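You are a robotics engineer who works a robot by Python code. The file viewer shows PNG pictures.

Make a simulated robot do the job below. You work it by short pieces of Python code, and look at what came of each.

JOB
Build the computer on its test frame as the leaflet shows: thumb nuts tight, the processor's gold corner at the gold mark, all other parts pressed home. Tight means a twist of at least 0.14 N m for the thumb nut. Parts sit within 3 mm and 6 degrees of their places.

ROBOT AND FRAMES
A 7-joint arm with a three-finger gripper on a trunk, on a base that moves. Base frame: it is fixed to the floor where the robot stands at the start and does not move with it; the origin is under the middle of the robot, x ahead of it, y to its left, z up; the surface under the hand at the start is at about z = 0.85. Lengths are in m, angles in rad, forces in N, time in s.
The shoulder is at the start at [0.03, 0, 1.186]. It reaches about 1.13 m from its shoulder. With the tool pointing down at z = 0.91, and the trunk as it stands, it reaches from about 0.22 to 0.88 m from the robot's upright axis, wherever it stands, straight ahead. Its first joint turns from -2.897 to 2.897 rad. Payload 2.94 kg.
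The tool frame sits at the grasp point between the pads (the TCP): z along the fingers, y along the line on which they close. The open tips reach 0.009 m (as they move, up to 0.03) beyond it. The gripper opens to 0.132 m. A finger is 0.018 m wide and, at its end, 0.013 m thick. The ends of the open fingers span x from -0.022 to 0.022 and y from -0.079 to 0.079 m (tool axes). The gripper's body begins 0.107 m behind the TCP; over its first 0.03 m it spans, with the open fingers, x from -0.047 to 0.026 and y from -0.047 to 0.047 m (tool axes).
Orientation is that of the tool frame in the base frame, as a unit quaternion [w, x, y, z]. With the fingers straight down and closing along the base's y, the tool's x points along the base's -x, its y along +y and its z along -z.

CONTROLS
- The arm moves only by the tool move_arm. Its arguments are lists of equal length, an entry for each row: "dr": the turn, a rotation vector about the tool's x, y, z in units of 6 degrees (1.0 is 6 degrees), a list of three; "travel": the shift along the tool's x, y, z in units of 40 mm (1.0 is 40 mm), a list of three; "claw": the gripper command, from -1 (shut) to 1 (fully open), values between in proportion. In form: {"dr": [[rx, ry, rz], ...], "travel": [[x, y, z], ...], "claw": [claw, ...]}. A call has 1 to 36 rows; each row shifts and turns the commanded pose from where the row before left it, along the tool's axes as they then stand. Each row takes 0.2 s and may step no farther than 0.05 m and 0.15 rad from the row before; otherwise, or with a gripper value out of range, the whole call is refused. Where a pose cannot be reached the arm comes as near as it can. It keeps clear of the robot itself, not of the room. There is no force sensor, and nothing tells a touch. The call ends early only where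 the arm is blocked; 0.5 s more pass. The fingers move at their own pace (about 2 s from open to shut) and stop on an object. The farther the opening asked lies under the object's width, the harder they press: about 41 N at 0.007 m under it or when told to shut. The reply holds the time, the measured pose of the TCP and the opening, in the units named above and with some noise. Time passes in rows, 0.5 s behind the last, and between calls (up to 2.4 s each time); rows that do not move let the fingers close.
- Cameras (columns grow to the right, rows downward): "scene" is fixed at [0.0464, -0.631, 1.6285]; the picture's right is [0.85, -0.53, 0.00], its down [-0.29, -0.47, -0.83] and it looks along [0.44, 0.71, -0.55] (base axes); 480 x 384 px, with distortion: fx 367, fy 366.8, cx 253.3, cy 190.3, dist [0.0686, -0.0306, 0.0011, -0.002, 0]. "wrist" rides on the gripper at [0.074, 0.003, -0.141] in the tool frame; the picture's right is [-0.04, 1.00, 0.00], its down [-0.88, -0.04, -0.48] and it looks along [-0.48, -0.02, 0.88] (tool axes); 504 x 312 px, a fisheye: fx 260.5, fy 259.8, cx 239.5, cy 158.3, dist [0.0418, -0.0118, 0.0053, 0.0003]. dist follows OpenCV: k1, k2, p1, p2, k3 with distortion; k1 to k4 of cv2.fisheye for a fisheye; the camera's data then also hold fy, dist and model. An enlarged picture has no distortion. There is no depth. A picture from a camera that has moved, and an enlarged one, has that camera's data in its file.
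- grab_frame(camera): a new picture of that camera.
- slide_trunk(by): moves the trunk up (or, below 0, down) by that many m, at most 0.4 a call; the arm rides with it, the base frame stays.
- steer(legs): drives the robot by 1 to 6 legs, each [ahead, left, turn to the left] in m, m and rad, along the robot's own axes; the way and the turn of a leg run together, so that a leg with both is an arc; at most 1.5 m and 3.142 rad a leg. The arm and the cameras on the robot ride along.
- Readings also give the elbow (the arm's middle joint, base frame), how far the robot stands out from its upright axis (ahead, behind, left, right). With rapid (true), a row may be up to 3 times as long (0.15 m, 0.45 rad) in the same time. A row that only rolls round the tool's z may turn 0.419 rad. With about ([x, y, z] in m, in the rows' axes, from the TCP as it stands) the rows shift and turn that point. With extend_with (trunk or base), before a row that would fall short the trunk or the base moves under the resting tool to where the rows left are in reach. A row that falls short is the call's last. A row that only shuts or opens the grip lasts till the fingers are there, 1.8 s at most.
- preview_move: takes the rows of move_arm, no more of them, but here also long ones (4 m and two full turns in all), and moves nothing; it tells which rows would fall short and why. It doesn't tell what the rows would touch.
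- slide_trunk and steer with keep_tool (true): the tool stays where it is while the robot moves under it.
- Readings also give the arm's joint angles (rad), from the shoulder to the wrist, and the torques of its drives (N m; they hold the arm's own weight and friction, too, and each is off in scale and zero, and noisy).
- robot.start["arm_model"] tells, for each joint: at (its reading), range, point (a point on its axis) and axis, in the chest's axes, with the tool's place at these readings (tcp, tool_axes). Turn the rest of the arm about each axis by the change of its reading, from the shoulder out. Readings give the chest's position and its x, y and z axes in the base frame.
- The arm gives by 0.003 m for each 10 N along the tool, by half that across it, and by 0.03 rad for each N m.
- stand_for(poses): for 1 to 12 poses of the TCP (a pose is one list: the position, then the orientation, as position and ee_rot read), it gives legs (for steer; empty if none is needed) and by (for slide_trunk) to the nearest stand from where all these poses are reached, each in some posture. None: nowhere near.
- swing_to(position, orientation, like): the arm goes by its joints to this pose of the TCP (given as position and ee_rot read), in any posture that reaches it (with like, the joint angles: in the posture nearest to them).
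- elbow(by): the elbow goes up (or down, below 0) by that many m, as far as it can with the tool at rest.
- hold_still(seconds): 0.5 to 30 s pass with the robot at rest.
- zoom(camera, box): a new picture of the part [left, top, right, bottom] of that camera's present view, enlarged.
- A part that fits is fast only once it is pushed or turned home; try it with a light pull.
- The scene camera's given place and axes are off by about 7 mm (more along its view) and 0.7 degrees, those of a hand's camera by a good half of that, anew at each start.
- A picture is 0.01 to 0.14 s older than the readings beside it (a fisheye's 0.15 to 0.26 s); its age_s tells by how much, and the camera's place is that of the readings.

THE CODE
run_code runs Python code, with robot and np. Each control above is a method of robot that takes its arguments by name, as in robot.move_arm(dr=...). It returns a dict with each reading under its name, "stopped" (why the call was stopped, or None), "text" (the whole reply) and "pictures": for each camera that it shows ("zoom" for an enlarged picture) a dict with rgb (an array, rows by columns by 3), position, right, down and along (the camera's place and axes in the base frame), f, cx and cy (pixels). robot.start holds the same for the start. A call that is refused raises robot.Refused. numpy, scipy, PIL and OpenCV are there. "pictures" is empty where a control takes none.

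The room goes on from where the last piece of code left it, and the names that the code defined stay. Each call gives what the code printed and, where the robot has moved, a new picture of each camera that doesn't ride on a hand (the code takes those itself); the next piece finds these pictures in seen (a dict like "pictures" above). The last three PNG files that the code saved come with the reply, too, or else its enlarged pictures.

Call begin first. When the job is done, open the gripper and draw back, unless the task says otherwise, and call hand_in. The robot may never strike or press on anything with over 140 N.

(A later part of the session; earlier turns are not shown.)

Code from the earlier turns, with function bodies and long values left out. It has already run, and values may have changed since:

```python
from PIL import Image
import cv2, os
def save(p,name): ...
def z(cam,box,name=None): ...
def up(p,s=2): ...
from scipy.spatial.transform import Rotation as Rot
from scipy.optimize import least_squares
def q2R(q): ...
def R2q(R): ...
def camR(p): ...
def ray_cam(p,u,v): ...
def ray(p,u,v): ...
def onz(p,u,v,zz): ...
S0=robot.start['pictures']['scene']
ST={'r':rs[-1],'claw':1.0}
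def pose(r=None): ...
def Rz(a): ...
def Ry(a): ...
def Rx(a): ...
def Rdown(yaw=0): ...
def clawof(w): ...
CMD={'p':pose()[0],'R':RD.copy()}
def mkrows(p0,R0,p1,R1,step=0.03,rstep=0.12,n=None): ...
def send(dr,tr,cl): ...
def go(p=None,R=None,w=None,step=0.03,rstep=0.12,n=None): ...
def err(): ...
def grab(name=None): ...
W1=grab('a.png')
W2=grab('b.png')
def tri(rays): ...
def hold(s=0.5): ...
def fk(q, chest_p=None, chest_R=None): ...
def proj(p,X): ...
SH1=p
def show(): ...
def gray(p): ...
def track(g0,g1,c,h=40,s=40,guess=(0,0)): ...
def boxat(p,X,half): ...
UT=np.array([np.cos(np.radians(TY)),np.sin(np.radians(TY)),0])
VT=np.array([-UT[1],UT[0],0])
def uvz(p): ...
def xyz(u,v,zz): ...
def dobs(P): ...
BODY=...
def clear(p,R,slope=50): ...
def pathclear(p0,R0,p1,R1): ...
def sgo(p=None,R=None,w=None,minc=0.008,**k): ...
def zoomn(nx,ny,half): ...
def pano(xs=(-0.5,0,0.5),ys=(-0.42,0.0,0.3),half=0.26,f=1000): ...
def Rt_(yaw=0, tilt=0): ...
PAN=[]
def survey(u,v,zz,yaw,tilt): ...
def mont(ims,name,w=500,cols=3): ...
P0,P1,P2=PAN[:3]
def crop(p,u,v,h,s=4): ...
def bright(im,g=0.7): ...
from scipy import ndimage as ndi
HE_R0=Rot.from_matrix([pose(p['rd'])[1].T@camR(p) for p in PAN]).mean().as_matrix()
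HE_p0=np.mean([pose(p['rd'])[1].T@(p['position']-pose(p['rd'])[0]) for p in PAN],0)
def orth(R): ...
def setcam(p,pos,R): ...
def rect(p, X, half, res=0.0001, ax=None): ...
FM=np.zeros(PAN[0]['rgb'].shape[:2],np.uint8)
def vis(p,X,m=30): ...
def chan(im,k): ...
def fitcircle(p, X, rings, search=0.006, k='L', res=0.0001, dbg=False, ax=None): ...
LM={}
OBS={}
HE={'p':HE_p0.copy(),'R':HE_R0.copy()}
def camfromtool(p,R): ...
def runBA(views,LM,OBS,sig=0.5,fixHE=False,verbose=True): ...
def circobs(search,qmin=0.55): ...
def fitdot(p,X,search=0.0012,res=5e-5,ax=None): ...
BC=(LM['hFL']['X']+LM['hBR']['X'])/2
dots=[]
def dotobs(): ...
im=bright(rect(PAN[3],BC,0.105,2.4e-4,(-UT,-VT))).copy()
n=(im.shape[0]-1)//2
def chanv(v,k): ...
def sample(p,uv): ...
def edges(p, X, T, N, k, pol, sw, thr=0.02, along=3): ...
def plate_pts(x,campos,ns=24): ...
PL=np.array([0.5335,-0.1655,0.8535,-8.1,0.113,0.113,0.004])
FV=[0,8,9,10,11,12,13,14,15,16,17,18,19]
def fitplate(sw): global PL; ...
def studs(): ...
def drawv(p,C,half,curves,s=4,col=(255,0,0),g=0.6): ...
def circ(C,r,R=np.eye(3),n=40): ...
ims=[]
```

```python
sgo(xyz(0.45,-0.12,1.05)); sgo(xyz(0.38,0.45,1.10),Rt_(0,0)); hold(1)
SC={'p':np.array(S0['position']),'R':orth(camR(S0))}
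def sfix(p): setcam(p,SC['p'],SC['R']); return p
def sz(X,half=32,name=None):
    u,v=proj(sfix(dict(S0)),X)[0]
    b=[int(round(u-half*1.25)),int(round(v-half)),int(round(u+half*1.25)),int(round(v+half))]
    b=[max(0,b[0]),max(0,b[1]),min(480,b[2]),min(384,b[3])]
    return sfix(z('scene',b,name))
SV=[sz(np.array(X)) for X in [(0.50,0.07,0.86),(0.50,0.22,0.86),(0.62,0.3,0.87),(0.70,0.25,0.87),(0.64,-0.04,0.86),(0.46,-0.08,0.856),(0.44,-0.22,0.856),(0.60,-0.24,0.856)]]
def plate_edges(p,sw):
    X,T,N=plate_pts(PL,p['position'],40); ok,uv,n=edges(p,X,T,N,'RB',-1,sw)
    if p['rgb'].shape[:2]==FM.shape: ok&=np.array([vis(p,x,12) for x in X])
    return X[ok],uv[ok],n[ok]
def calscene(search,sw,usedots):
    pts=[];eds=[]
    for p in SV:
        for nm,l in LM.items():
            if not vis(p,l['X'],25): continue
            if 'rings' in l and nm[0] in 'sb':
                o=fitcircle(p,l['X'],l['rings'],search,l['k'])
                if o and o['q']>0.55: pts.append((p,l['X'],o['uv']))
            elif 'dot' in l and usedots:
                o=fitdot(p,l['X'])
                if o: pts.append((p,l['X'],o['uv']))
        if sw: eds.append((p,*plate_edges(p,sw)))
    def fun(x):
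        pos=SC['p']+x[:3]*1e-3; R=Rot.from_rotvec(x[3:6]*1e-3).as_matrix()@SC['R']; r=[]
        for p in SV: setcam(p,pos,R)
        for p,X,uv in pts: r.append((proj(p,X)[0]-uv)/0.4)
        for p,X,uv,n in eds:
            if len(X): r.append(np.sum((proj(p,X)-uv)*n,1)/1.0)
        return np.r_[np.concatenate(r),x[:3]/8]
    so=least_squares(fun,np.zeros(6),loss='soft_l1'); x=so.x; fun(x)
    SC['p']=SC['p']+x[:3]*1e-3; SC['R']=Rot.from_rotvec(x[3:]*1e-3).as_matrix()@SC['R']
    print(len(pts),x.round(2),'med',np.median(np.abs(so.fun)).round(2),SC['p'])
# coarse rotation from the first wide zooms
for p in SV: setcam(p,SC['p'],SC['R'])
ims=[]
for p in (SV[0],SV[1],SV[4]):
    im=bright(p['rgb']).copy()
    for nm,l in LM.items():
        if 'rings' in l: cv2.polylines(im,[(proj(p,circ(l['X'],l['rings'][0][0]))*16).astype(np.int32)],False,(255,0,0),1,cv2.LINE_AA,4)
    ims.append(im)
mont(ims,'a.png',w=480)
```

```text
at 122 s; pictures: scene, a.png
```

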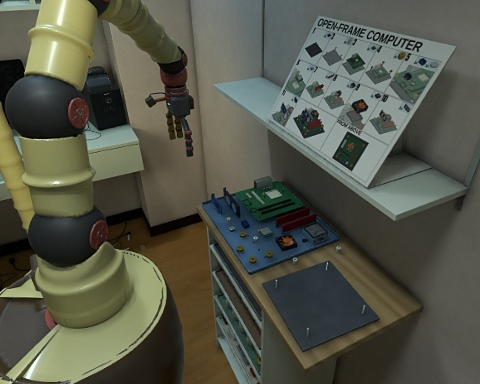

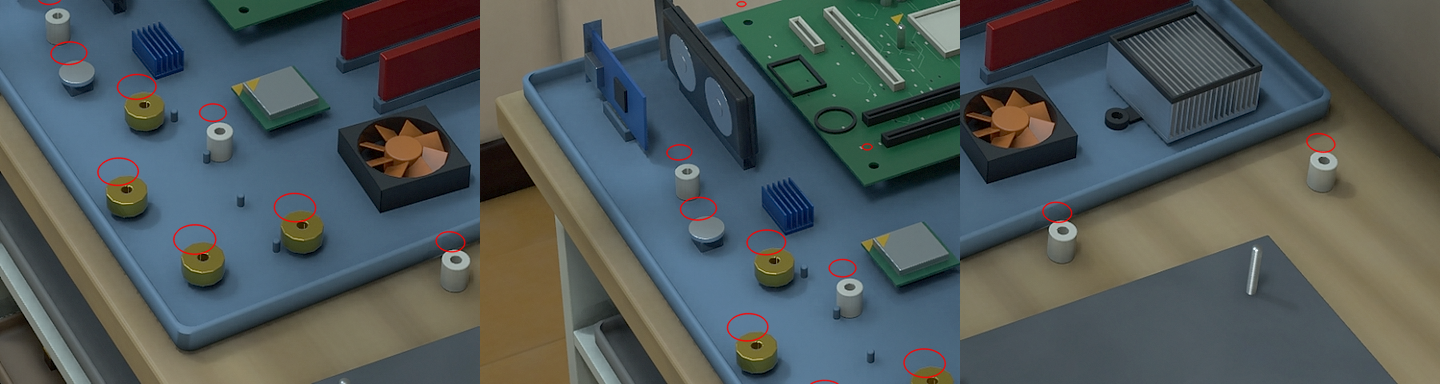

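```python
SC['R']=SC['R']@Rot.from_rotvec([18/2200,-6/2200,0]).as_matrix()
for p in SV: sfix(p)
print(proj(SV[0],LM['s1']['X']))
calscene(0.004,0,False); calscene(0.002,6,False); calscene(0.001,3,True); calscene(0.001,3,True)
ims=[]
for p in (SV[0],SV[2],SV[6]):
    im=bright(p['rgb']).copy()
    cs=[circ(l['X'],l['rings'][0][0]) for l in LM.values() if 'rings' in l]+[circ(B+[0,0,h],0.0024) for B in studs().values() for h in (0,0.0295)]
    for c in cs: cv2.polylines(im,[(proj(p,c)*16).astype(np.int32)],False,(255,0,0),1,cv2.LINE_AA,4)
    ims.append(im)
mont(ims,'a.png',w=480)
# shelf geometry again
q=sfix(dict(SH1)); 
s2=sz(np.array([0.56,-0.28,1.2]),40); s3=sz(np.array([0.62,0.38,1.2]),40)
mont([bright(s2['rgb']),bright(s3['rgb'])],'b.png',w=480,cols=2)
def refit(W):
    W=dict(W); Rt=orth(camR(W))@HE_R0.T; tp=W['position']-Rt@HE_p0; setcam(W,*camfromtool(tp,Rt)); return W
W1c,W2c=refit(W1),refit(W2); S0c=sfix(dict(S0))
for a in [[ray(W1c,549/2,329/2),ray(W2c,905/2,322/2),ray(S0c,269,118)],[ray(W1c,12/2,332/2),ray(W2c,376/2,328/2),ray(q,250/2,249/2)],[ray(W2c,312/2,395/2),ray(q,876/2,243/2)],[ray(W1c,956/2,314/2),ray(S0c,215.5,84)]]:
    X,e=tri(a); print(X,uvz(X),e)
```

```text
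[[218.4938 130.4528]]
9 [-4.19 -1.09 13.17 -5.39  3.72 -2.94] med 0.2 [ 0.0422 -0.6321  1.6417]
9 [-1.16  6.15  1.08 -4.31 -0.08 -3.01] med 0.55 [ 0.0411 -0.6259  1.6428]
9 [-1.9   1.33 -3.77 -0.39 -4.22  0.62] med 0.53 [ 0.0392 -0.6246  1.639 ]
6 [-2.21  2.34 -1.22 -1.44 -2.4  -1.65] med 0.24 [ 0.0369 -0.6223  1.6378]
[0.6136 0.2064 1.2198] [0.5919 0.2622 1.2198] [0.06, 0.28, 0.25]
[ 0.579  -0.2115  1.2196] [ 0.5961 -0.1571  1.2196] [2.28, 2.47, 1.72]
[ 0.7522 -0.3159  1.2201] [ 0.7782 -0.2451  1.2201] [0.7, 0.7]
[0.638  0.5959 1.212 ] [0.5802 0.6523 1.212 ] [3.73, 3.73]
at 122 s; pictures: a.png, b.png
```

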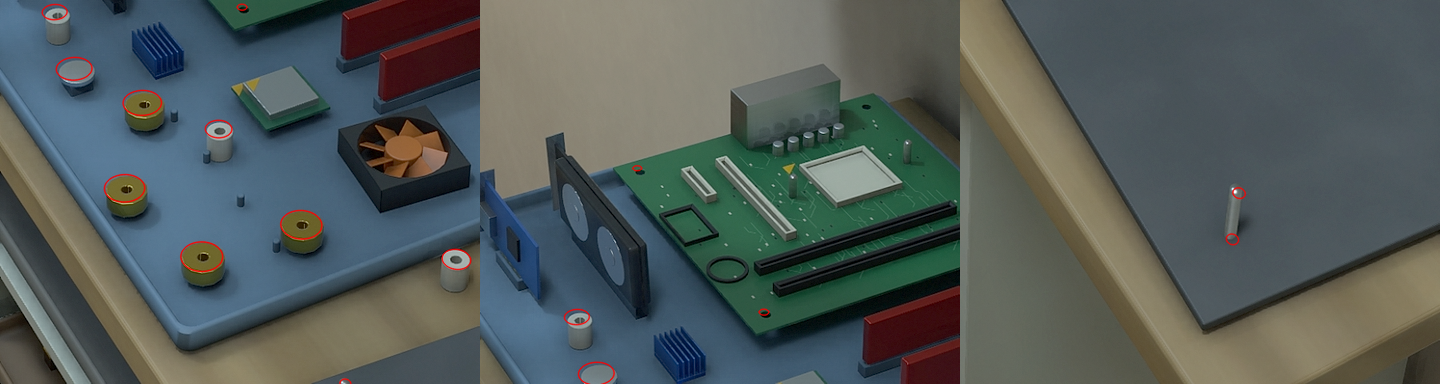

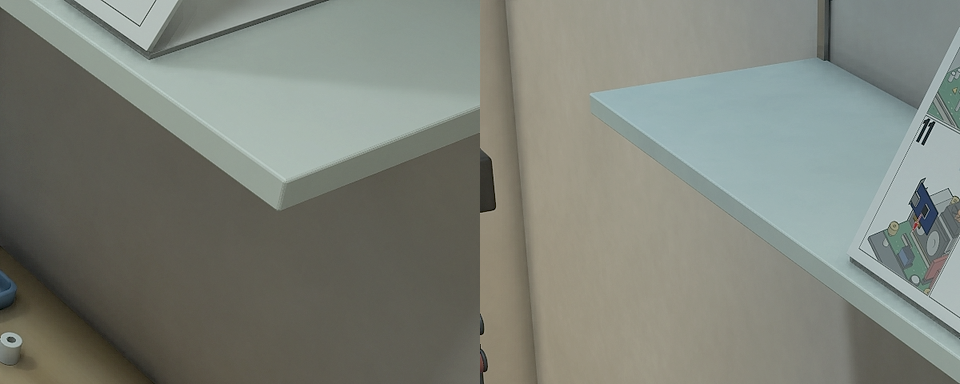

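```python
STD=studs()
man=[(0,LM[n]['X'],uv) for n,uv in dict(s2=(57,17),bat=(77,73),nC=(144,105),s1=(219,131),nB=(127,190),nA=(203,258),nD=(302,226),s3=(456,260),hFR=(243,9)).items()]+[(2,LM['hFL']['X'],(159,171)),(2,LM['hFR']['X'],(285,313)),(6,STD['FR'],(271,236)),(4,LM['s4']['X'],(363,161)),(4,STD['BL'],(292,292))]
def solvescene(pts,pri=10):
    R0=orth(camR(S0))
    def fun(x):
        pos=S0['position']+x[:3]*1e-3; R=Rot.from_rotvec(x[3:6]*1e-3).as_matrix()@R0
        for p in SV: setcam(p,pos,R)
        return np.r_[np.concatenate([(proj(SV[i],X)[0]-uv)/0.5 for i,X,uv in pts]),x[:3]/pri]
    so=least_squares(fun,np.zeros(6),loss='soft_l1'); x=so.x; fun(x)
    SC['p']=S0['position']+x[:3]*1e-3; SC['R']=Rot.from_rotvec(x[3:]*1e-3).as_matrix()@R0
    print(len(pts),x.round(2),'med px',np.median(np.abs(so.fun)*0.5).round(2)); return so.fun[:-3].reshape(-1,2)*0.5
print(solvescene(man).round(1).tolist())
def fitdot_s(p,X):
    u,v=proj(p,X)[0]; g=chan(crop(p,u,v,5,8),'R'); bg=np.median(g); g=ndi.gaussian_filter(g,3)
    i,j=np.unravel_index(g.argmax(),g.shape)
    if g.max()-bg<25 or max(abs(i-40),abs(j-40))>20 or (g>bg+0.5*(g.max()-bg)).sum()>1100: return None
    c=ndi.center_of_mass(np.clip(g-bg-0.4*(g.max()-bg),0,None)); return np.array([u-5+c[1]/8,v-5+c[0]/8])
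for it in range(2):
    pts=[];nms=[]
    for i,p in enumerate(SV):
        for nm,l in LM.items():
            if not vis(p,l['X'],22): continue
            if 'rings' in l and nm[0] in 'sb':
                o=fitcircle(p,l['X'],l['rings'],0.001,l['k'])
                if o and o['q']>0.5: pts.append((i,l['X'],o['uv'])); nms.append(nm)
            elif 'dot' in l and i==2:
                o=fitdot_s(p,l['X'])
                if o is not None: pts.append((i,l['X'],o)); nms.append(nm)
    e=solvescene(pts+man[-3:])
print([(n,*x.round(1).tolist()) for n,x in zip(nms+['m']*3,e)])
ims=[]
for i,k in [(6,'FR'),(7,'BR'),(5,'FL'),(4,'BL')]:
    B=STD[k]; ims.append(drawv(SV[i],B+[0,0,0.015],40,[circ(B,0.0024),circ(B+[0,0,0.0295],0.0024)],4))
mont(ims,'a.png',w=320,cols=4)
S0c=sfix(dict(S0)); q=sfix(dict(SH1)); sfix(s2); sfix(s3)
for a in [[ray(W1c,549/2,329/2),ray(W2c,905/2,322/2),ray(s3,849-480,262)],[ray(W1c,12/2,332/2),ray(W2c,376/2,328/2),ray(q,250/2,249/2)],[ray(W2c,312/2,395/2),ray(q,876/2,243/2)],[ray(W1c,956/2,314/2),ray(s3,110,94)]]:
    X,e=tri(a); print(X,uvz(X),e)
A=onz(s2,284,184,1.217); print(uvz(A),uvz(onz(s3,110,94,1.217)),[ (h,proj(s2,A-[0,0,h])[0]) for h in (0.016,0.018,0.02)])
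```

```text
14 [-7.87  2.44 16.52 -1.25  0.   -3.92] med px 0.22
[[0.0, -1.8], [-0.6, -1.5], [0.1, 0.2], [0.9, -0.1], [-0.5, 0.2], [0.1, -0.0], [0.0, -0.2], [0.1, -0.3], [0.2, 0.4], [0.1, 0.5], [0.0, 1.4], [0.1, 0.4], [0.0, -0.8], [-1.6, 0.1]]
41 [-6.66  0.51 14.04  1.03 -0.35 -2.46] med px 0.1
40 [-6.83  0.55 14.01  0.99 -0.49 -2.53] med px 0.08
[('s1', 0.4, 0.1), ('s3', 0.5, 0.2), ('bat', 0.1, 0.1), ('s1', 0.1, -0.2), ('s2', -0.1, -0.3), ('bat', 0.0, -0.0), ('s2', -0.0, 0.1), ('d0', 0.1, 0.1), ('d1', 0.3, 0.3), ('d2', -0.0, -0.1), ('d3', -0.1, -0.0), ('d4', -0.0, 0.1), ('d5', -0.0, -0.1), ('d6', 0.0, -0.0), ('d7', 0.0, 0.0), ('d9', -0.0, -0.1), ('d10', 0.0, -0.0), ('d11', -0.3, 0.3), ('d12', 0.1, -0.1), ('d13', -0.9, 0.6), ('d14', -0.2, -0.2), ('d15', -0.0, -0.0), ('d16', -0.1, -0.1), ('d17', -0.1, -0.1), ('d18', -0.1, -0.1), ('d19', -0.1, -0.1), ('d20', -0.1, -0.1), ('d21', -0.1, -0.0), ('d22', -0.2, -0.1), ('d23', -0.1, -0.0), ('d24', -0.1, -0.1), ('d27', 0.0, -0.0), ('d28', 0.1, 0.1), ('d31', 1.1, 1.7), ('s3', 0.3, -0.1), ('s4', -0.1, 0.1), ('s3', 0.5, 0.1), ('m', -0.6, 0.0), ('m', 0.4, -0.7), ('m', -1.4, 0.1)]
[0.612  0.2057 1.2195] [0.5904 0.2614 1.2195] [0.95, 0.76, 1.59]
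[ 0.5816 -0.213   1.2193] [ 0.5988 -0.1583  1.2193] [1.13, 1.81, 1.04]
[ 0.7579 -0.3179  1.2188] [ 0.784  -0.2466  1.2188] [0.77, 0.77]
[0.625  0.5814 1.2189] [0.5686 0.6366 1.2189] [0.95, 0.95]
[ 0.5871 -0.2489  1.217 ] [0.57   0.6393 1.217 ] [(0.016, array([275.4483, 215.8697])), (0.018, array([274.3944, 219.7973])), (0.02, array([273.3438, 223.7127]))]
at 122 s; pictures: a.png
```

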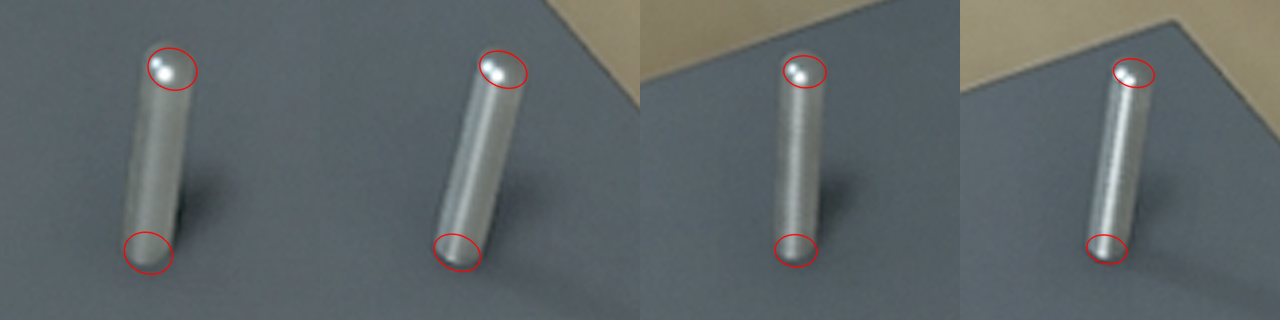

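```python
TY=-4.2; UT=np.array([np.cos(np.radians(TY)),np.sin(np.radians(TY)),0]); VT=np.array([-UT[1],UT[0],0]); UEDGE=0.579; UWALL=0.78; ZSH0=1.200; ZSH1=1.22
sgo([0.44,-0.12,1.05]); sgo([0.45,-0.16,1.0],Rdown(49)); hold(1); show()
def grip(w,wait=0.5):
    ST['claw']=clawof(w); r=send([[0,0,0]],[[0,0,0]],[ST['claw']])
    if wait: hold(wait)
    return ST['r']['opening']
def wz(nx,ny,half):
    p=zoomn(nx,ny,half); Rt=orth(camR(p))@HE_R0.T; tp=p['position']-Rt@HE_p0; p['read']=(tp,Rt); p['tool']=(tp,Rt); setcam(p,*camfromtool(tp,Rt)); return p
FG=[]
for w in (0.1322,0.10,0.07,0.05,0.035,0.022,0.012,0.0):
    o=grip(w,1.0); ps=sz(pose()[0]+[0,0,0.01],34); pw=wz(0,-0.05,0.3); FG.append((o,ps,pw)); print(w,o,ST['r']['time'],ST['r']['position'])
mont([bright(f[1]['rgb']) for f in FG],'a.png',w=400,cols=4)
mont([bright(f[2]['rgb']) for f in FG[2:]],'b.png',w=400,cols=3)
```

```text
t 130.2 p [0.4485, -0.1633, 1.0027] q [0.002, -0.415, 0.91, 0.002] open 0.1322 err [-1.5 -3.3  2.7] [ 0.3  -0.11  0.03] base [-0.001, 0.0004, -0.003] [0.0039, 0.0002, 1.1865]
0.1322 0.1322 131.5 [0.4485, -0.1633, 1.0027]
0.1 0.0999 133.7 [0.4481, -0.163, 1.0024]
0.07 0.0702 135.7 [0.4483, -0.1618, 1.001]
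0.05 0.0498 137.8 [0.4485, -0.1615, 1.0015]
0.035 0.0349 139.7 [0.4482, -0.162, 1.001]
0.022 0.0218 141.5 [0.4484, -0.1617, 1.0015]
0.012 0.0121 143.3 [0.4484, -0.1619, 1.0014]
0.0 0.0 145.1 [0.4486, -0.1615, 1.0009]
at 145 s; pictures: scene, a.png, b.png
```

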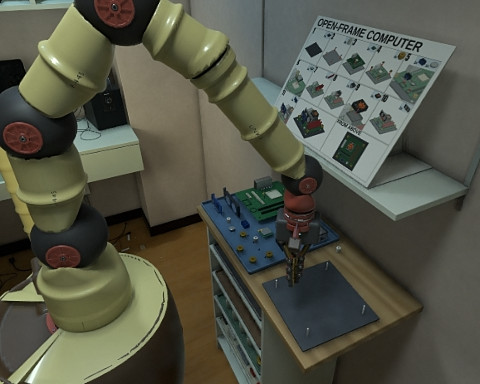

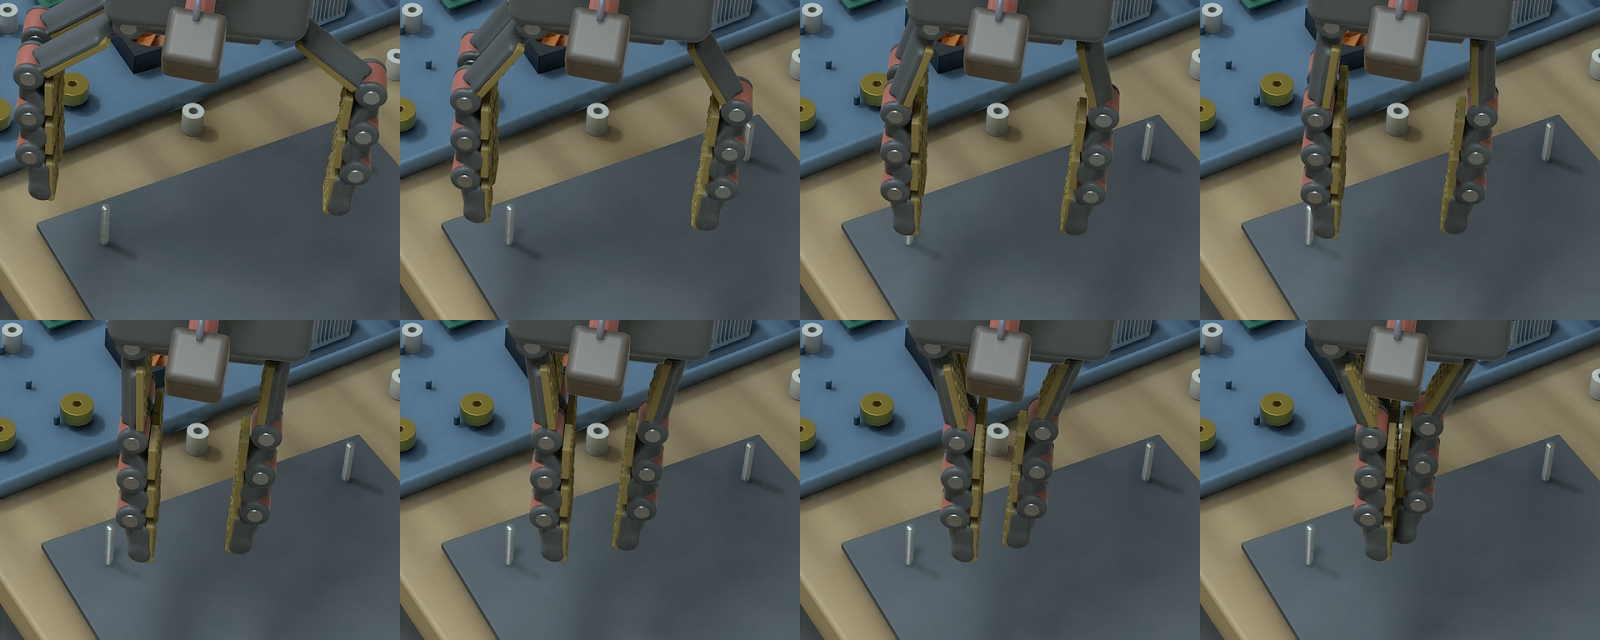

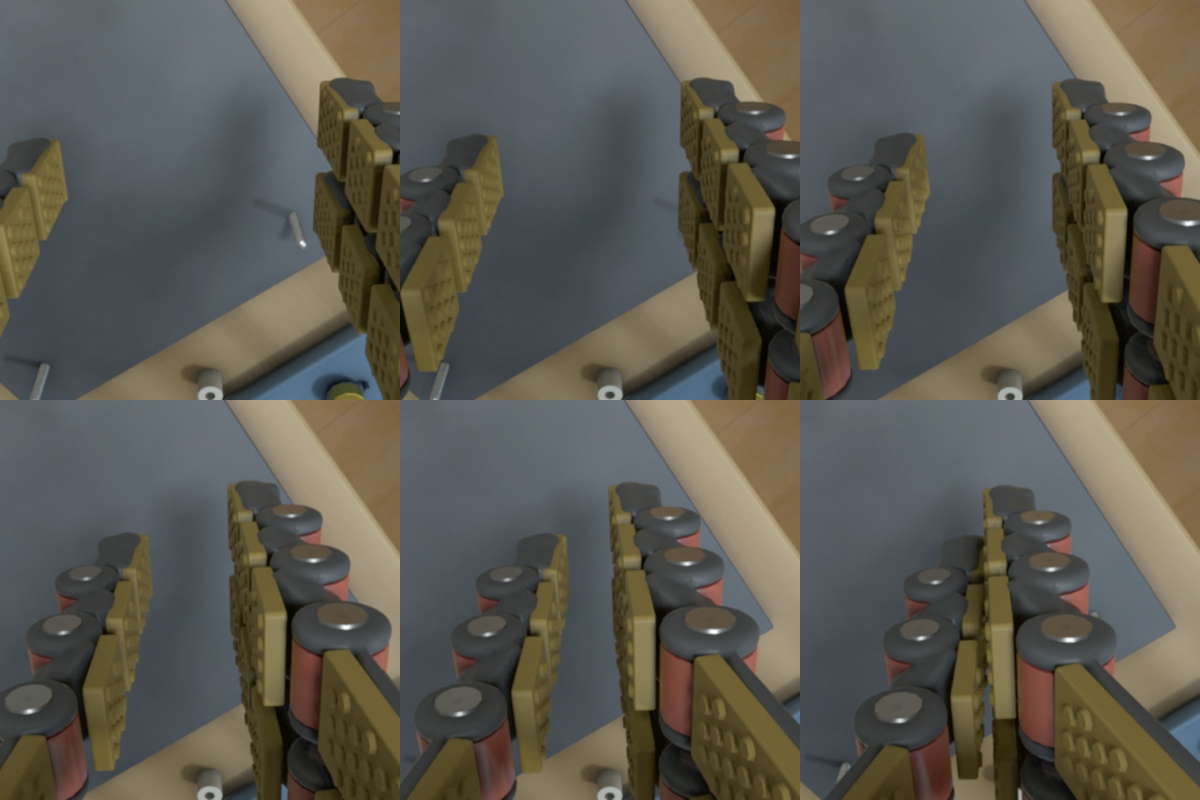

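```python
def tipz(w,L=0.061,w0=0.04): return 0.030-L+np.sqrt(L*L-((w-w0)/2)**2)
def pads(w,tp,Rt,hgt=0.02):
    t=tipz(w); out=[]
    for y,xa,xb in [(-w/2,-0.009,0.009),(w/2,0.004,0.022),(w/2,-0.022,-0.004)]:
        out.append(tp+np.array([[xa,y,t-hgt],[xa,y,t],[xb,y,t],[xb,y,t-hgt]])@Rt.T)
    return out
tpm=np.mean([f[2]['read'][0] for f in FG[2:]],0); Rtm=Rot.from_matrix([f[2]['read'][1] for f in FG[2:]]).mean().as_matrix()
ims=[]
for k in (2,4,6):
    w,ps,pw=FG[k]; tp,Rt=pw['tool']
    ims.append(drawv(pw,tp+Rt@np.array([0.003,0,0.025]),125 if k>2 else 200,pads(w,tp,Rt),2 if k>2 else 1.25))
for k in (2,4,6):
    w,ps,pw=FG[k]
    ims.append(drawv(ps,tpm+Rtm@np.array([0.003,0,0.02]),62.5 if k>2 else 100,pads(w,tpm,Rtm),4 if k>2 else 2.5))
mont(ims,'a.png',w=500)
```

```text
at 145 s; pictures: a.png
```

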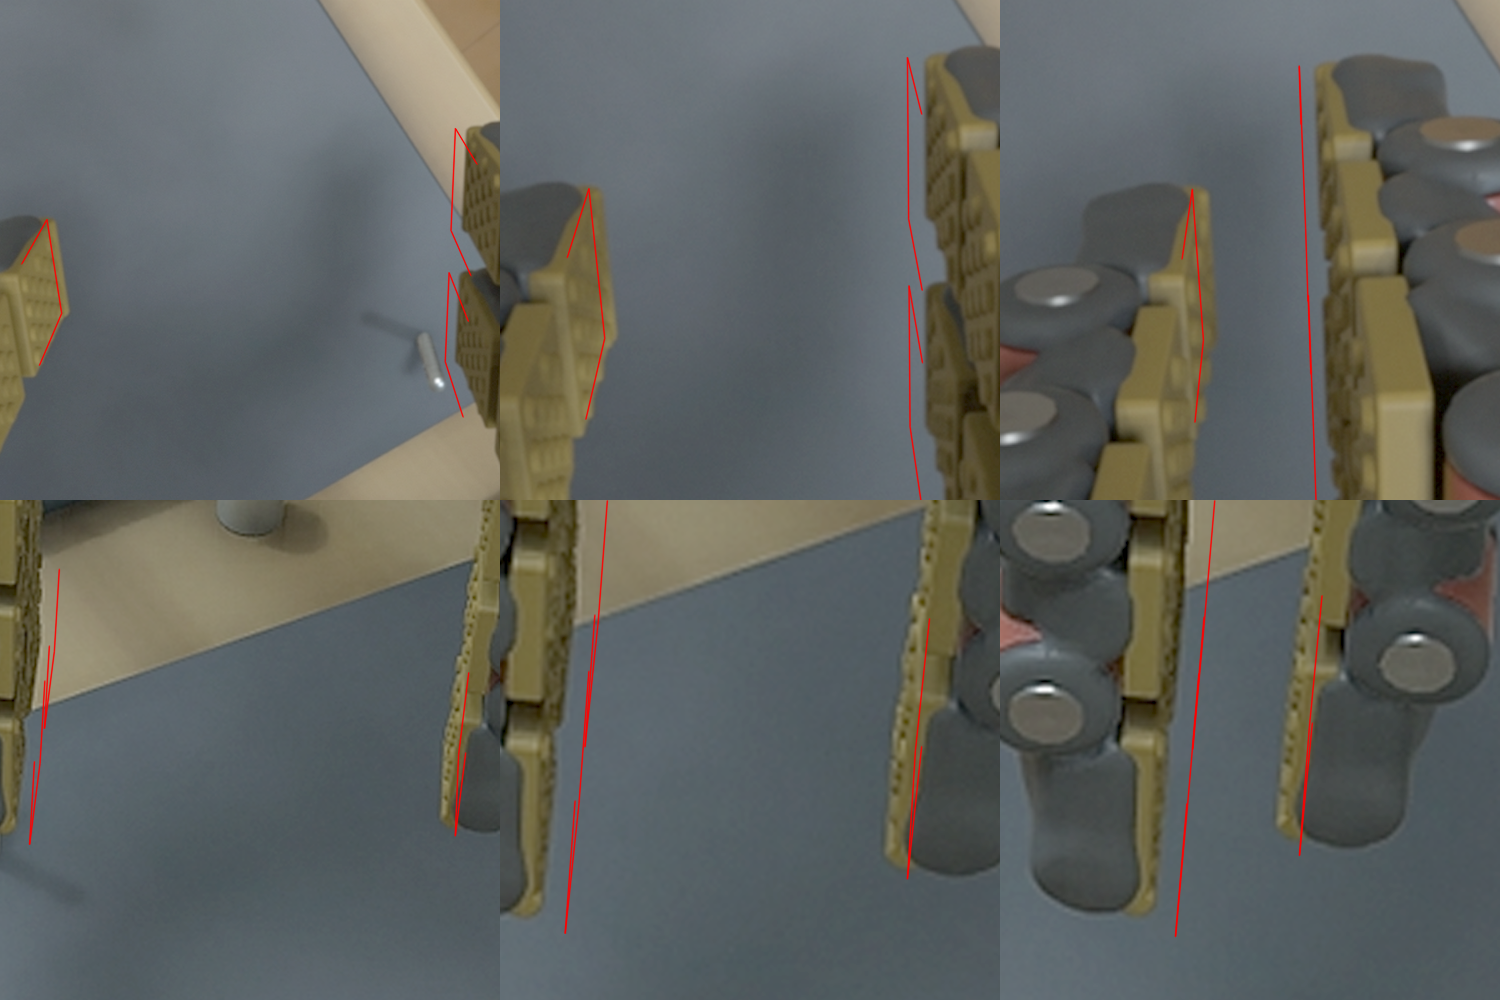

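```python
def tipcorners(w,x):
    t=tipz(w)+x[2]*1e-3; g=w/2+x[3]*1e-3; r=x[4]*1e-3
    return np.array([[0.009-r,-g,t],[-0.009+r,-g,t],[0.022-r,g,t],[0.004+r,g,t],[-0.004-r,g,t],[-0.022+r,g,t]])+np.array([x[0],x[1],0])*1e-3
ims=[]
tp,Rt=PAN[19]['tool']
for c in tipcorners(0.1322,[0,1.5,0,0.2,0]):
    X=tp+Rt@c; ims.append(drawv(PAN[19],X,16,[np.array([X-Rt[:,0]*0.0005,X+Rt[:,0]*0.0005]),np.array([X-Rt[:,1]*0.0005,X+Rt[:,1]*0.0005])],8))
for k in (2,4):
    w,ps,pw=FG[k]; tp,Rt=pw['tool']
    for c in tipcorners(w,[0,1.5,0,0.2,0]):
        X=tp+Rt@c; ims.append(drawv(pw,X,16,[np.array([X-Rt[:,0]*0.0005,X+Rt[:,0]*0.0005]),np.array([X-Rt[:,1]*0.0005,X+Rt[:,1]*0.0005])],8))
mont(ims,'a.png',w=256,cols=6); print(pw['f'])
```

```text
806.4
at 145 s; pictures: a.png
```

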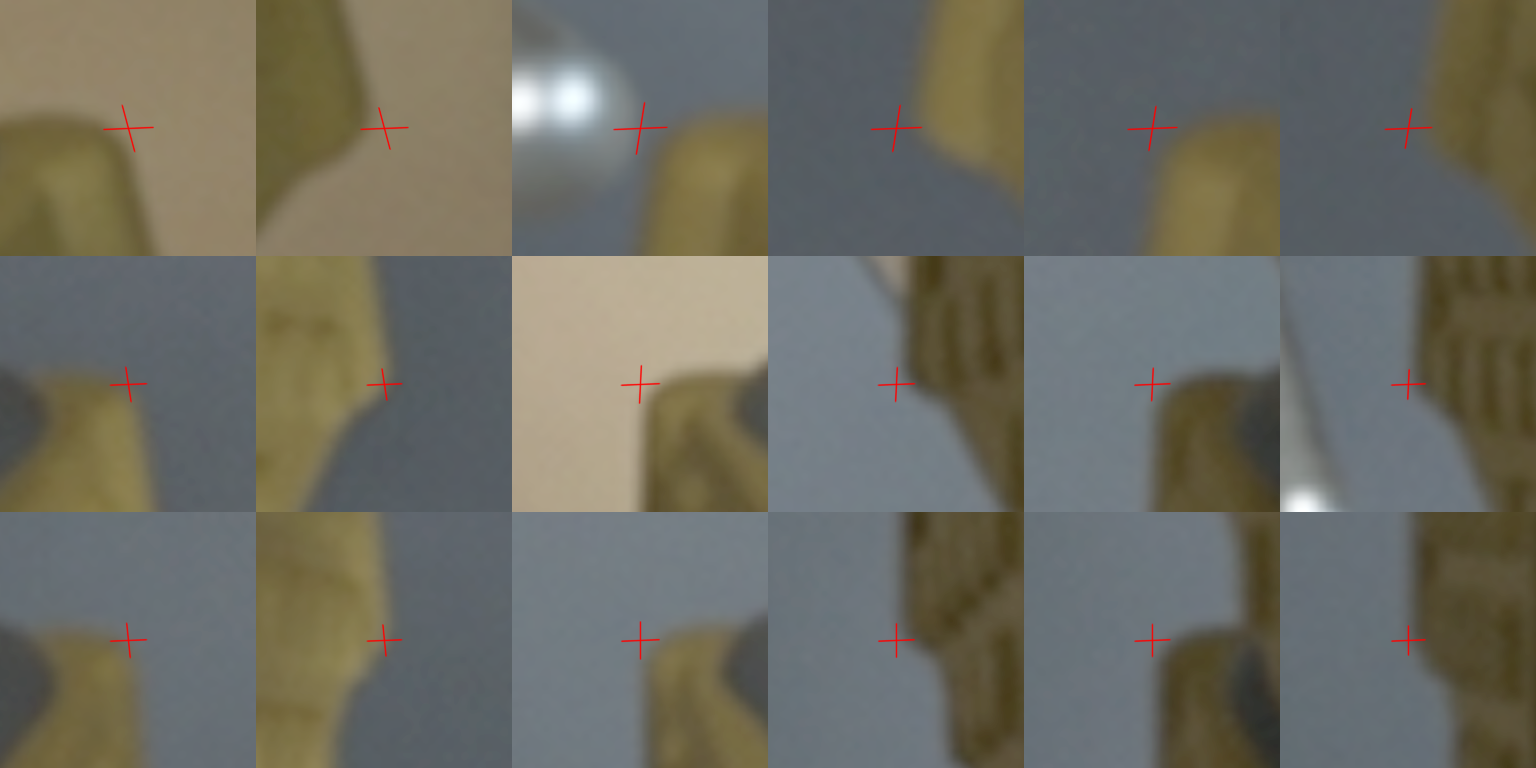

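```python
FO=np.array([0.0004,0.0015,-0.0007])   # finger frame in the read tool frame
def kabsch2(A,B):
    a,b=A-A.mean(0),B-B.mean(0); th=np.arctan2(np.sum(a[:,0]*b[:,1]-a[:,1]*b[:,0]),np.sum(a[:,0]*b[:,0]+a[:,1]*b[:,1])); R=Rz(np.degrees(th)); return B.mean(0)-R@A.mean(0),np.degrees(th)
HB=np.array([[-0.082,-0.082,0],[0.082,-0.082,0],[-0.082,0.082,0]])
B0p,B0yaw=kabsch2(HB,np.array([LM[n]['X'] for n in ('hFR','hBR','hFL')])); B0p[2]=0.87285; B0R=Rz(B0yaw)
print(B0p,B0yaw,[(B0R.T@(LM[n]['X']-B0p)*1000).round(2) for n in ('hFR','hBR','hFL')])
tob=lambda X:(np.array(X)-B0p)@B0R
DOTS=np.array([tob(l['X']) for l in LM.values() if 'dot' in l]); DOTS=DOTS[np.abs(DOTS[:,2])<0.00025]; print(len(DOTS))
def rect_pts(x,ns=(10,10),fr=0.85):
    cx_,cy_,zt,yaw,hx,hy=x; R=Rz(yaw); X=[];T=[];N=[]
    for n,h,h2,m in [((1,0,0),hx,hy,ns[1]),((-1,0,0),hx,hy,ns[1]),((0,1,0),hy,hx,ns[0]),((0,-1,0),hy,hx,ns[0])]:
        n=R@np.array(n,float); t=np.array([-n[1],n[0],0]); c=np.array([cx_,cy_,zt])+n*h
        for s in np.linspace(-fr,fr,m): X.append(c+t*s*h2);T.append(t);N.append(n)
    return np.array(X),np.array(T),np.array(N)
def rectc(x):
    cx_,cy_,zt,yaw,hx,hy=x; return np.array([cx_,cy_,zt])+np.array([[hx,hy,0],[hx,-hy,0],[-hx,-hy,0],[-hx,hy,0],[hx,hy,0]])@Rz(yaw).T
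def fitrect(views,x,k='C',pol=0,sws=(3,2),faronly=False):
    x=np.array(x,float); sc=np.array([1e-3,1e-3,1e-3,0.3,1e-3,1e-3]); x0=x.copy()
    ns=tuple(int(np.clip(h/0.002,3,20)) for h in x[4:]); fr=0.75
    for sw in sws:
        D=[]
        for p in views:
            X,T,N=rect_pts(x,ns,fr)
            if not any(vis(p,a,10) for a in X): continue
            ok,uv,n=edges(p,X,T,N,k,pol,sw,along=2); ok&=np.array([vis(p,a,10) for a in X])
            w=np.where(np.sum((p['position']-X)*N,1)<0,1.0,0.0 if faronly else 0.4); D.append((p,ok,uv,n,w))
        def fun(y):
            X,_,_=rect_pts(y*sc,ns,fr); return np.concatenate([(np.sum((proj(p,X)-uv)*n,1)*w)[ok] for p,ok,uv,n,w in D]+[(y-x0/sc)*0.1])
        so=least_squares(fun,x/sc,loss='cauchy',f_scale=0.5); x=so.x*sc
    return x
def rectinit(C,yaw):
    C=np.array(C); c=C.mean(0); d=np.abs((C-c)@Rz(yaw)).mean(0); return np.array([*c,yaw,d[0],d[1]])
G={}
BV=[PAN[i] for i in (1,2,3,4,5,6,7,8)]
for nm,a,b in [('io',[(1025,927),(1094,926),(1083,1074),(1012,1075)],[(1076,390),(1165,384),(1105,578),(1029,580)]),('sock',[(764,921),(899,916),(899,1014),(771,1017)],[(735,395),(906,388),(898,512),(745,517)]),('pl',[(708,824),(987,812),(987,828),(709,841)],[(655,249),(1039,226),(1038,251),(657,275)]),('ps',[(882,753),(991,748),(991,766),(882,772)],[(900,127),(1059,118),(1054,151),(900,160)]),('r2',[(553,752),(576,751),(627,1055),(608,1056)],[(418,127),(453,125),(576,561),(553,563)]),('r1',[(626,749),(649,748),(688,1052),(669,1053)],[(525,121),(561,119),(648,558),(626,559)])]:
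    C=[tri([ray(P1,*u),ray(P2,*v)])[0] for u,v in zip(a,b)]; x=rectinit(C,B0yaw); y=fitrect(BV,x); G[nm]=y
    print(nm,(tob(x[:3])*1000).round(1),(x[4:]*2000).round(1),'->',(tob(y[:3])*1000).round(2),round(y[3]-B0yaw,2),(y[4:]*2000).round(2))
for nm,C in [('chip',[onz(P1,*u,0.876) for u in [(768,661),(883,656),(883,722),(773,727)]]),('board',[onz(P1,*u,0.8728) for u in [(466,670),(1090,636),(560,1092)]]+[onz(P1,1090,636,0.8728)+B0R[:,0]*0.19])]:
    x=rectinit(C,B0yaw); y=fitrect(BV,x,sws=(4,2)); G[nm]=y
    print(nm,(tob(x[:3])*1000).round(1),(x[4:]*2000).round(1),'->',(tob(y[:3])*1000).round(2),round(y[3]-B0yaw,2),(y[4:]*2000).round(2))
for a,b in [((832,899),(822,355)),((838,1070),(823,576)),((966,912),(992,376)),((961,1004),(972,499))]: print((tob(tri([ray(P1,*a),ray(P2,*b)])[0])*1000).round(1))
print('ring',tob(onz(P1,664,700,0.876))*1000,tob(onz(P1,624,700,0.876))*1000,tob(onz(P1,632,700,0.876))*1000)
Image.fromarray(drawv(PAN[3],B0p,420,[rectc(g) for g in G.values()],1.5)).save('a.png')
```

```text
[0.6702 0.2754 0.8729] -4.192746648119456 [array([-82.07, -82.  ,  -0.32]), array([ 82.1 , -82.03,  -0.31]), array([-82.03,  82.03,  -0.65])]
30
io [29.  86.5 27.1] [78.6 24.6] -> [23.98 83.77 32.76] 0.05 [77.02 23.06]
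sock [33.8 14.4  0. ] [41.6 47.6] -> [29.12 13.97  4.21] 0.04 [40.28 47.01]
pl [-34.1  19.8   6.3] [ 5.3 90.1] -> [-33.16  19.98   5.79] 0.0 [ 6.   90.93]
ps [-57.8  48.6   6. ] [ 7.1 34.1] -> [-57.93  48.5    5.68] -0.03 [ 7.68 34.  ]
r2 [ -2.2 -67.2   7.3] [130.1   7.2] -> [ -1.17 -68.1    5.94] -0.03 [131.37   7.48]
r1 [  0.1 -44.7   5.2] [134.3   7.2] -> [ -0.09 -45.04   5.89] -0.1 [135.46   7.28]
chip [-82.6  15.2   3.1] [23.  34.2] -> [-82.27  15.04   2.44] 0.08 [23.98 34.81]
board [-0.7  0.2 -0. ] [189.  188.8] -> [ 0.02  0.07 -0.45] 0.04 [189.87 189.98]
[-12.6  14.   16.3]
[71.5 14.3 13.4]
[ 2.  59.3  9.2]
[50.1 60.3  4.5]
ring [-82.9397 -34.4942   3.15  ] [-83.7098 -46.6783   3.15  ] [-83.5558 -44.2419   3.15  ]
at 145 s; pictures: a.png
```

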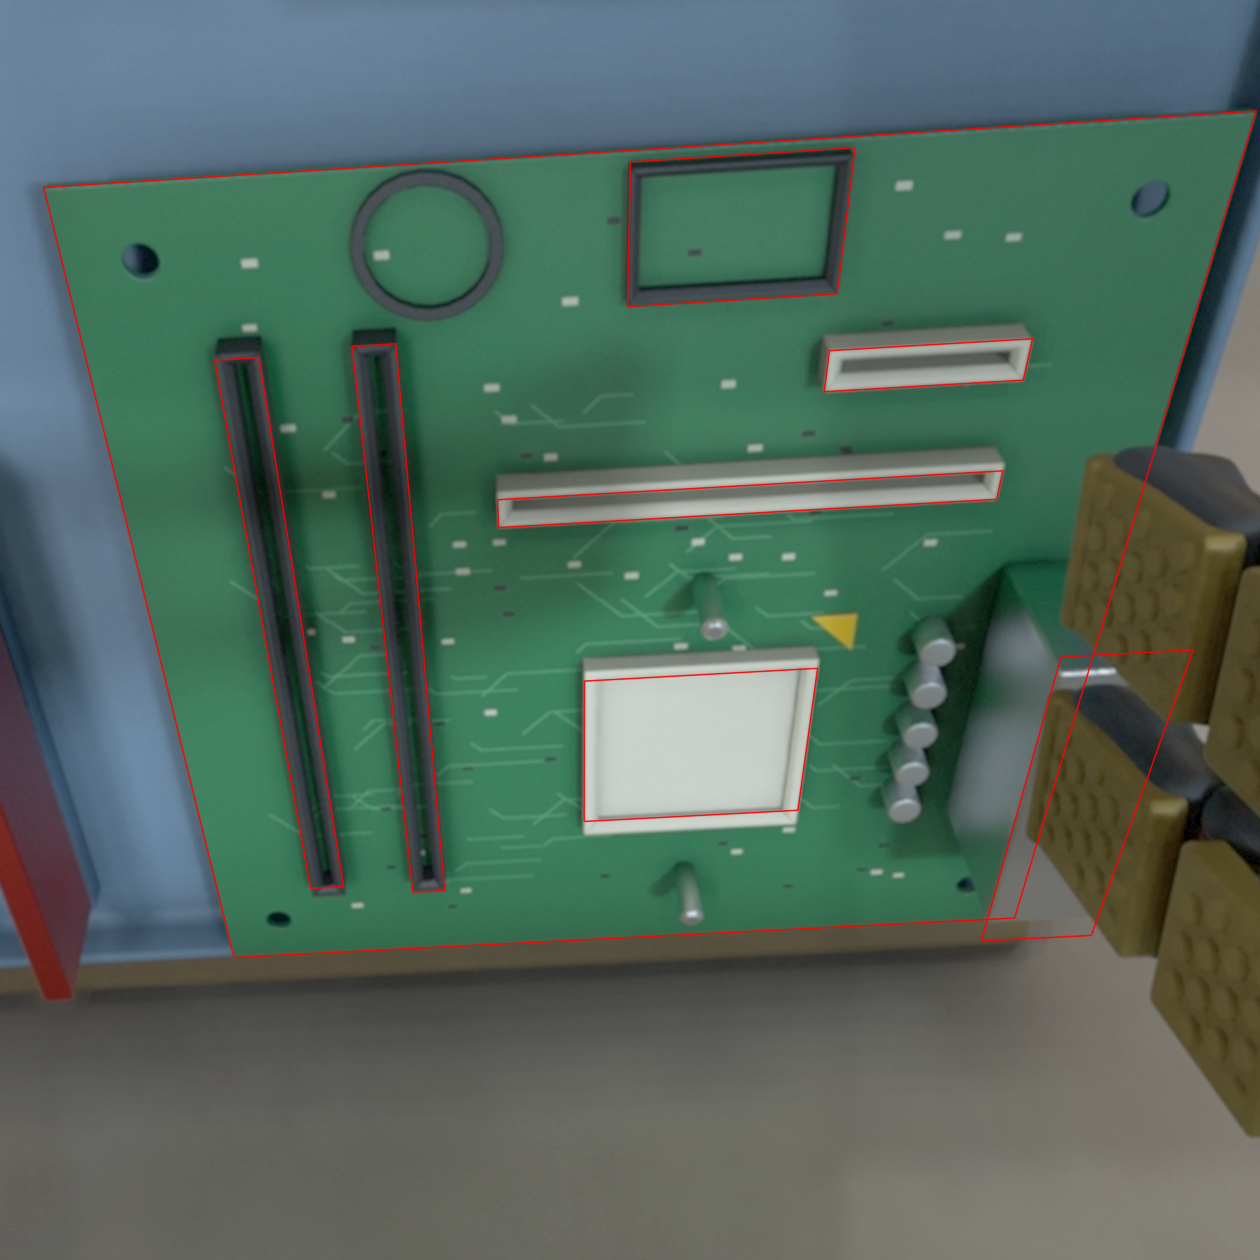

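```python
for i,p in enumerate(PAN):
    tp,tR=p['tool']; cp,cR=p['cmd']
    print(i,uvz(cp).round(2),((tp-cp)*1000).round(1),np.degrees(Rot.from_matrix(tR@cR.T).as_rotvec()).round(2),'d',(p['d']*1000).round(1))
def bx(x,y,zz,lx,ly): return np.array([*(B0p+B0R@np.array([x,y,zz])*1e-3),B0yaw,lx/2000,ly/2000])
for nm,x in dict(io=bx(25,84,31,76,22),sock=bx(30,14,4.5,47,47),pl=bx(-34,20,6,7.6,91),r2=bx(0,-68,6,135.5,7.5)).items():
    y=fitrect(BV,x,sws=(3,2)); G[nm]=y; print(nm,(tob(y[:3])*1000).round(2),round(y[3]-B0yaw,2),(y[4:]*2000).round(2))
for i in (1,3,4,7):
    o=fitcircle(PAN[i],B0p+B0R@np.array([-0.082,-0.034,0.0025]),[(0.0125,-1),(0.0105,1)],0.002,'G'); print(tob(o['X'])*1000,o['r'],o['q'])
def boxw(x,h):
    t=rectc(x); b=t-[0,0,h]; return [t,b]+[np.array([t[i],b[i]]) for i in range(4)]
pins=[circ(B0p+B0R@np.array([xx,0.014,h]),0.0024) for xx in (-0.010,0.070) for h in (0,0.017)]
mont([drawv(PAN[i],B0p+B0R@np.array([0.025,0.04,0.01]),200,boxw(G['io'],G['io'][2]-B0p[2])+boxw(G['sock'],0.0045)+pins,1.75) for i in (1,7)],'a.png',w=700,cols=2)
```

```text
0 [0.47 0.13 0.99] [-0.9 -0.8  2.5] [-0.06 -0.06 -0.06] d [-0.3 -0.1 -0.5 -0.2  0.3  0.6]
1 [0.49 0.32 1.  ] [-2.  -2.1  3.7] [-0.06 -0.07 -0.04] d [-0.8  0.3  0.5  0.6 -1.5  0.5]
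2 [0.61 0.32 1.  ] [-2.7 -1.3  5.3] [-0.02  0.02  0.17] d [ 0.  -1.2  0.3  0.6  0.7 -0.9]
3 [0.57 0.29 0.99] [-2.9 -1.3  4.2] [0.21 0.03 0.16] d [-0.3  0.5  0.4 -0.9 -0.4 -0.1]
4 [0.48 0.21 1.  ] [ 0.1 -0.6  1.3] [ 0.23 -0.08  0.05] d [ 0.9  1.  -0.9  0.7  0.9  0.6]
5 [0.48 0.19 1.  ] [0.5 1.  2.4] [-0.21  0.12 -0.13] d [-0.   0.3  0.4  0.   0.4 -0.1]
6 [0.49 0.32 1.  ] [-1.2 -1.   2.6] [ 0.26 -0.01  0.13] d [-0.1  0.2 -0.3  0.1  0.1 -0.1]
7 [0.49 0.37 1.  ] [-1.8 -0.6  1.5] [-0.21 -0.22  0.12] d [ 0.1 -0.4  0.2 -1.6 -0.3  1. ]
8 [0.48 0.24 1.  ] [-3.3  1.   2.2] [-0.16 -0.26 -0.13] d [ 0.5 -0.4  0.6 -1.   0.2 -0.3]
9 [0.48 0.09 1.  ] [-2.7 -1.7  2.3] [-0.06 -0.3  -0.12] d [ 0.5  0.4  0.  -1.3 -0.3  1. ]
10 [0.56 0.09 0.98] [-2.2 -0.8  3.4] [-0.08  0.13 -0.  ] d [ 0.5  0.1 -0.6  0.3 -0.6 -0.8]
11 [0.47 0.04 0.97] [-1.  -0.4  3.9] [ 0.01 -0.47  0.1 ] d [ 0.  -0.3  0.3  0.2 -0.8 -1.1]
12 [ 0.47 -0.04  0.98] [-0.6  0.3  2.6] [ 0.05 -0.16  0.07] d [-0.8 -0.6 -0.7 -0.  -1.8  0.5]
13 [ 0.47 -0.13  1.  ] [-1.1 -0.6  1.2] [ 0.03 -0.18  0.06] d [-0.2 -0.4  0.1 -0.2  0.3  0.2]
14 [ 0.55 -0.13  0.96] [ 0.4 -1.4  0.2] [ 0.01 -0.1  -0.02] d [-0.6  0.7  0.7  0.3 -0.1 -1.2]
15 [ 0.48 -0.11  1.  ] [ 0.7 -0.4  2. ] [ 0.3  -0.18  0.04] d [ 0.9 -0.3  1.1 -0.4 -1.2 -0.5]
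16 [ 0.48 -0.04  1.  ] [0.6 2.6 2.1] [ 0.09  0.01 -0.04] d [ 0.  -0.1 -1.2 -1.1  0.7  1.6]
17 [ 0.47 -0.06  1.  ] [-1.4 -0.7  1.3] [-0.02 -0.24 -0.18] d [-0.3  1.   0.5  1.   0.   0.4]
18 [ 0.48 -0.09  1.  ] [-2.8 -0.3  1.4] [ 0.25 -0.2  -0.09] d [-0.5 -0.4  0.3 -0.9 -1.3 -0.9]
19 [ 0.47 -0.13  0.96] [-2.  -0.8  1.9] [ 0.08 -0.37  0.03] d [-2.2 -0.5 -0.2 -0.9  0.8 -1.4]
io [24.12 83.46 33.13] 0.06 [75.64 22.7 ]
sock [30.   13.97  4.21] 0.0 [47.05 47.01]
pl [-34.01  19.98   5.79] 0.01 [ 7.7  90.94]
r2 [ -0.15 -68.1    5.97] -0.03 [135.39   7.47]
[-82.7209 -34.7821   2.5   ] [0.0124 0.0102] 0.6319444444444444
[-82.5651 -34.9838   2.5   ] [0.0124 0.0102] 0.8819444444444444
[-82.6549 -35.8402   2.5   ] [0.0125 0.0101] 0.6805555555555556
[-82.6189 -34.1402   2.5   ] [0.0125 0.0101] 0.5486111111111112
at 145 s; pictures: a.png
```

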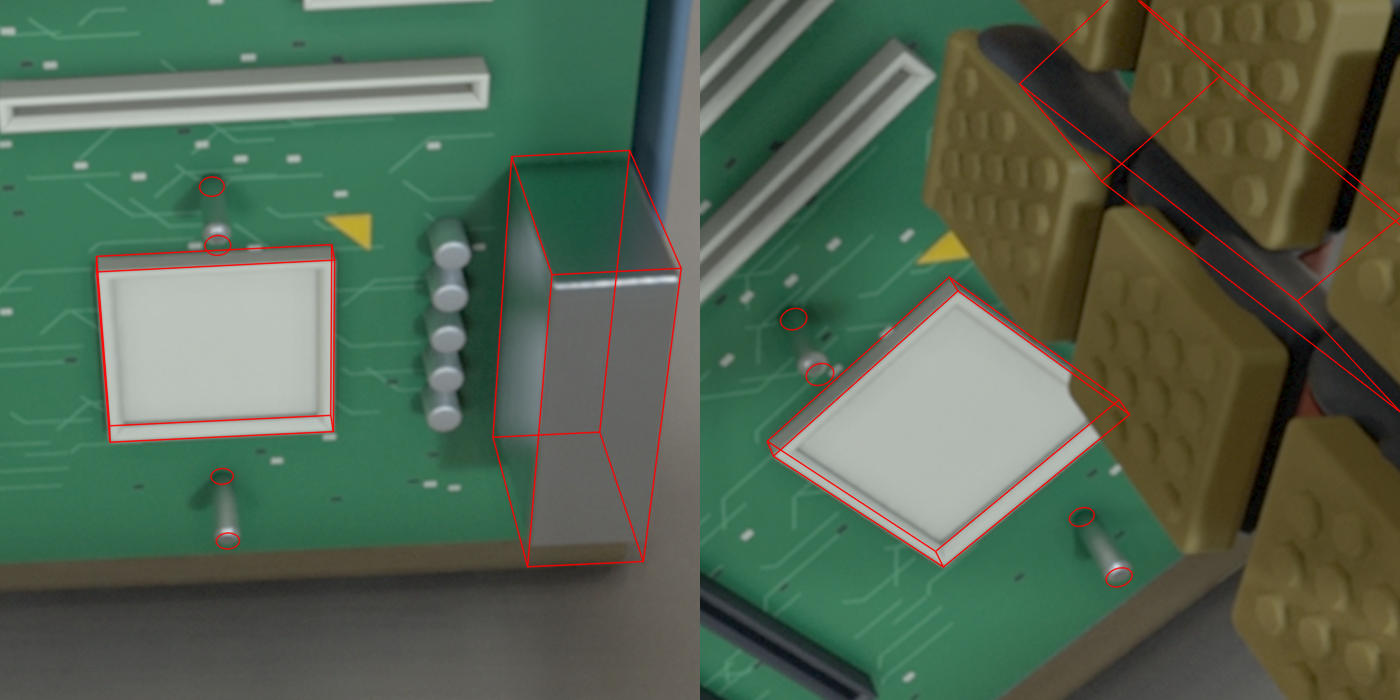

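```python
HE['p']=HE['p']-FO; HE_p0F=HE_p0-FO
for p in PAN: p['tool']=(p['tool'][0]+p['tool'][1]@FO,p['tool'][1]); p['read']=(p['read'][0]+p['read'][1]@FO,p['read'][1])
def pose(r=None):
    r=r or ST['r']; R=q2R(r['ee_rot']); return np.array(r['position'])+R@FO,R
def tagview(p):
    Rt=orth(camR(p))@HE_R0.T; tp=p['position']-Rt@HE_p0F; p['read']=(tp,Rt); p['tool']=(tp,Rt); setcam(p,*camfromtool(tp,Rt)); p['w']=ST['r']['opening']; p['cmd']=(CMD['p'].copy(),CMD['R'].copy()); return p
def wz(nx,ny,half): return tagview(zoomn(nx,ny,half))
def wpano(**k): return tagview(pano(**k))
def slope(): q=ST['r']['joint angles']; return np.degrees(q[1]+q[2]+q[3])-90
sgo([0.44,-0.02,1.0],Rt_(0,0),w=0.04); hold(); show(); print(slope())
r=robot.slide_trunk(by=-0.2,keep_tool=True); ST['r']=r; print(r['text']); hold(); show(); print(slope())
def prev(p,R):
    dr,tr=mkrows(CMD['p'],CMD['R'],np.array(p),R,n=4); return robot.preview_move(dr=dr,travel=tr,claw=[ST['claw']]*4)
print(prev(xyz(0.62,-0.2,0.93),Rt_(0,20)))
```

```text
t 147.8 p [0.4386, -0.0198, 1.0023] q [0.001, 0.039, 0.999, -0.001] open 0.04 err [-1.7  1.7  3. ] [-0.12 -0.11 -0.27] base [-0.001, 0.0004, -0.003] [0.0048, -0.0001, 1.1862]
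54.901026388585194
time: 152.8
position: [0.4389, -0.0199, 1.0027]
ee_rot: [0.001, 0.038, 0.999, 0.0]
opening: 0.04
joint angles: [0.051, -0.262, 0.419, 1.883, 0.0, 1.096, 0.028]
joint torques: [0.05, -13.8, -14.58, -10.27, 0.24, 0.89, -0.28]
elbow: [0.048, -0.0024, 1.4207]
trunk travel left (down, up): [-0.051, 0.489]
robot x, y, heading: [-0.001, 0.0004, -0.003]
stands out: [0.487, 0.27, 0.275, 0.27]
chest position: [0.0029, 0.0007, 0.9912]
chest axes: [[1.0, 0.0, -0.0026], [0.0, 1.0, -0.0008], [0.0026, 0.0008, 1.0]]
t 153.3 p [0.4387, -0.0199, 1.0023] q [0.001, 0.038, 0.999, 0.0] open 0.04 err [-1.6  1.6  3. ] [-0.   -0.11 -0.16] base [-0.001, 0.0004, -0.003] [0.0029, 0.0007, 0.991]
26.883390206687935
{'stopped': None, 'text': 'every row is in reach', 'every row is in reach': '', 'pictures': {}}
at 153 s; pictures: scene
```

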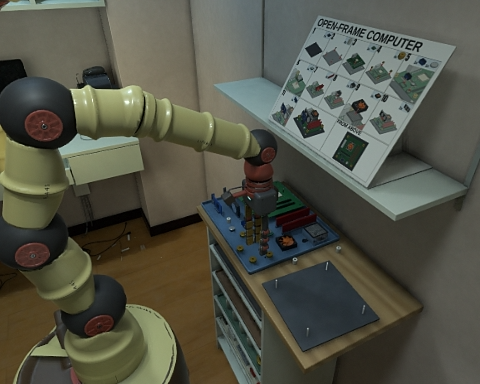

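```python
tp,Rt=pose(); ps=sz(tp+Rt@np.array([0.02,0,-0.24]),45)
im=bright(up(ps)).copy()
J,tcp,_=fk(ST['r']['joint angles']); d=(J[4]-J[5]); d/=np.linalg.norm(d); w=tp+Rt@np.array([0,0,-0.268])
print(w,J[5],tcp,tp)
for X,rad in [(tp+Rt@np.array(b[0]),b[1]) for b in BODY[:4]]+[(w+d*s,0.035) for s in (0.06,0.12)]:
    uv=proj(ps,X)[0]*2; dep=(X-ps['position'])@ps['along']
    cv2.circle(im,tuple(int(v) for v in uv),int(rad/dep*ps['f']*2),(0,255,0),1); cv2.circle(im,tuple(int(v) for v in uv),2,(0,255,0),1)
Image.fromarray(im).save('a.png'); print((w-ps['position'])@ps['along'],ps['f']*2)
```

```text
[ 0.4379 -0.0184  1.271 ] [ 0.4332 -0.0226  1.2732] [ 0.435  -0.0223  1.0052] [ 0.4384 -0.0184  1.003 ]
0.8137442000247399 3124.6
at 153 s; pictures: a.png
```

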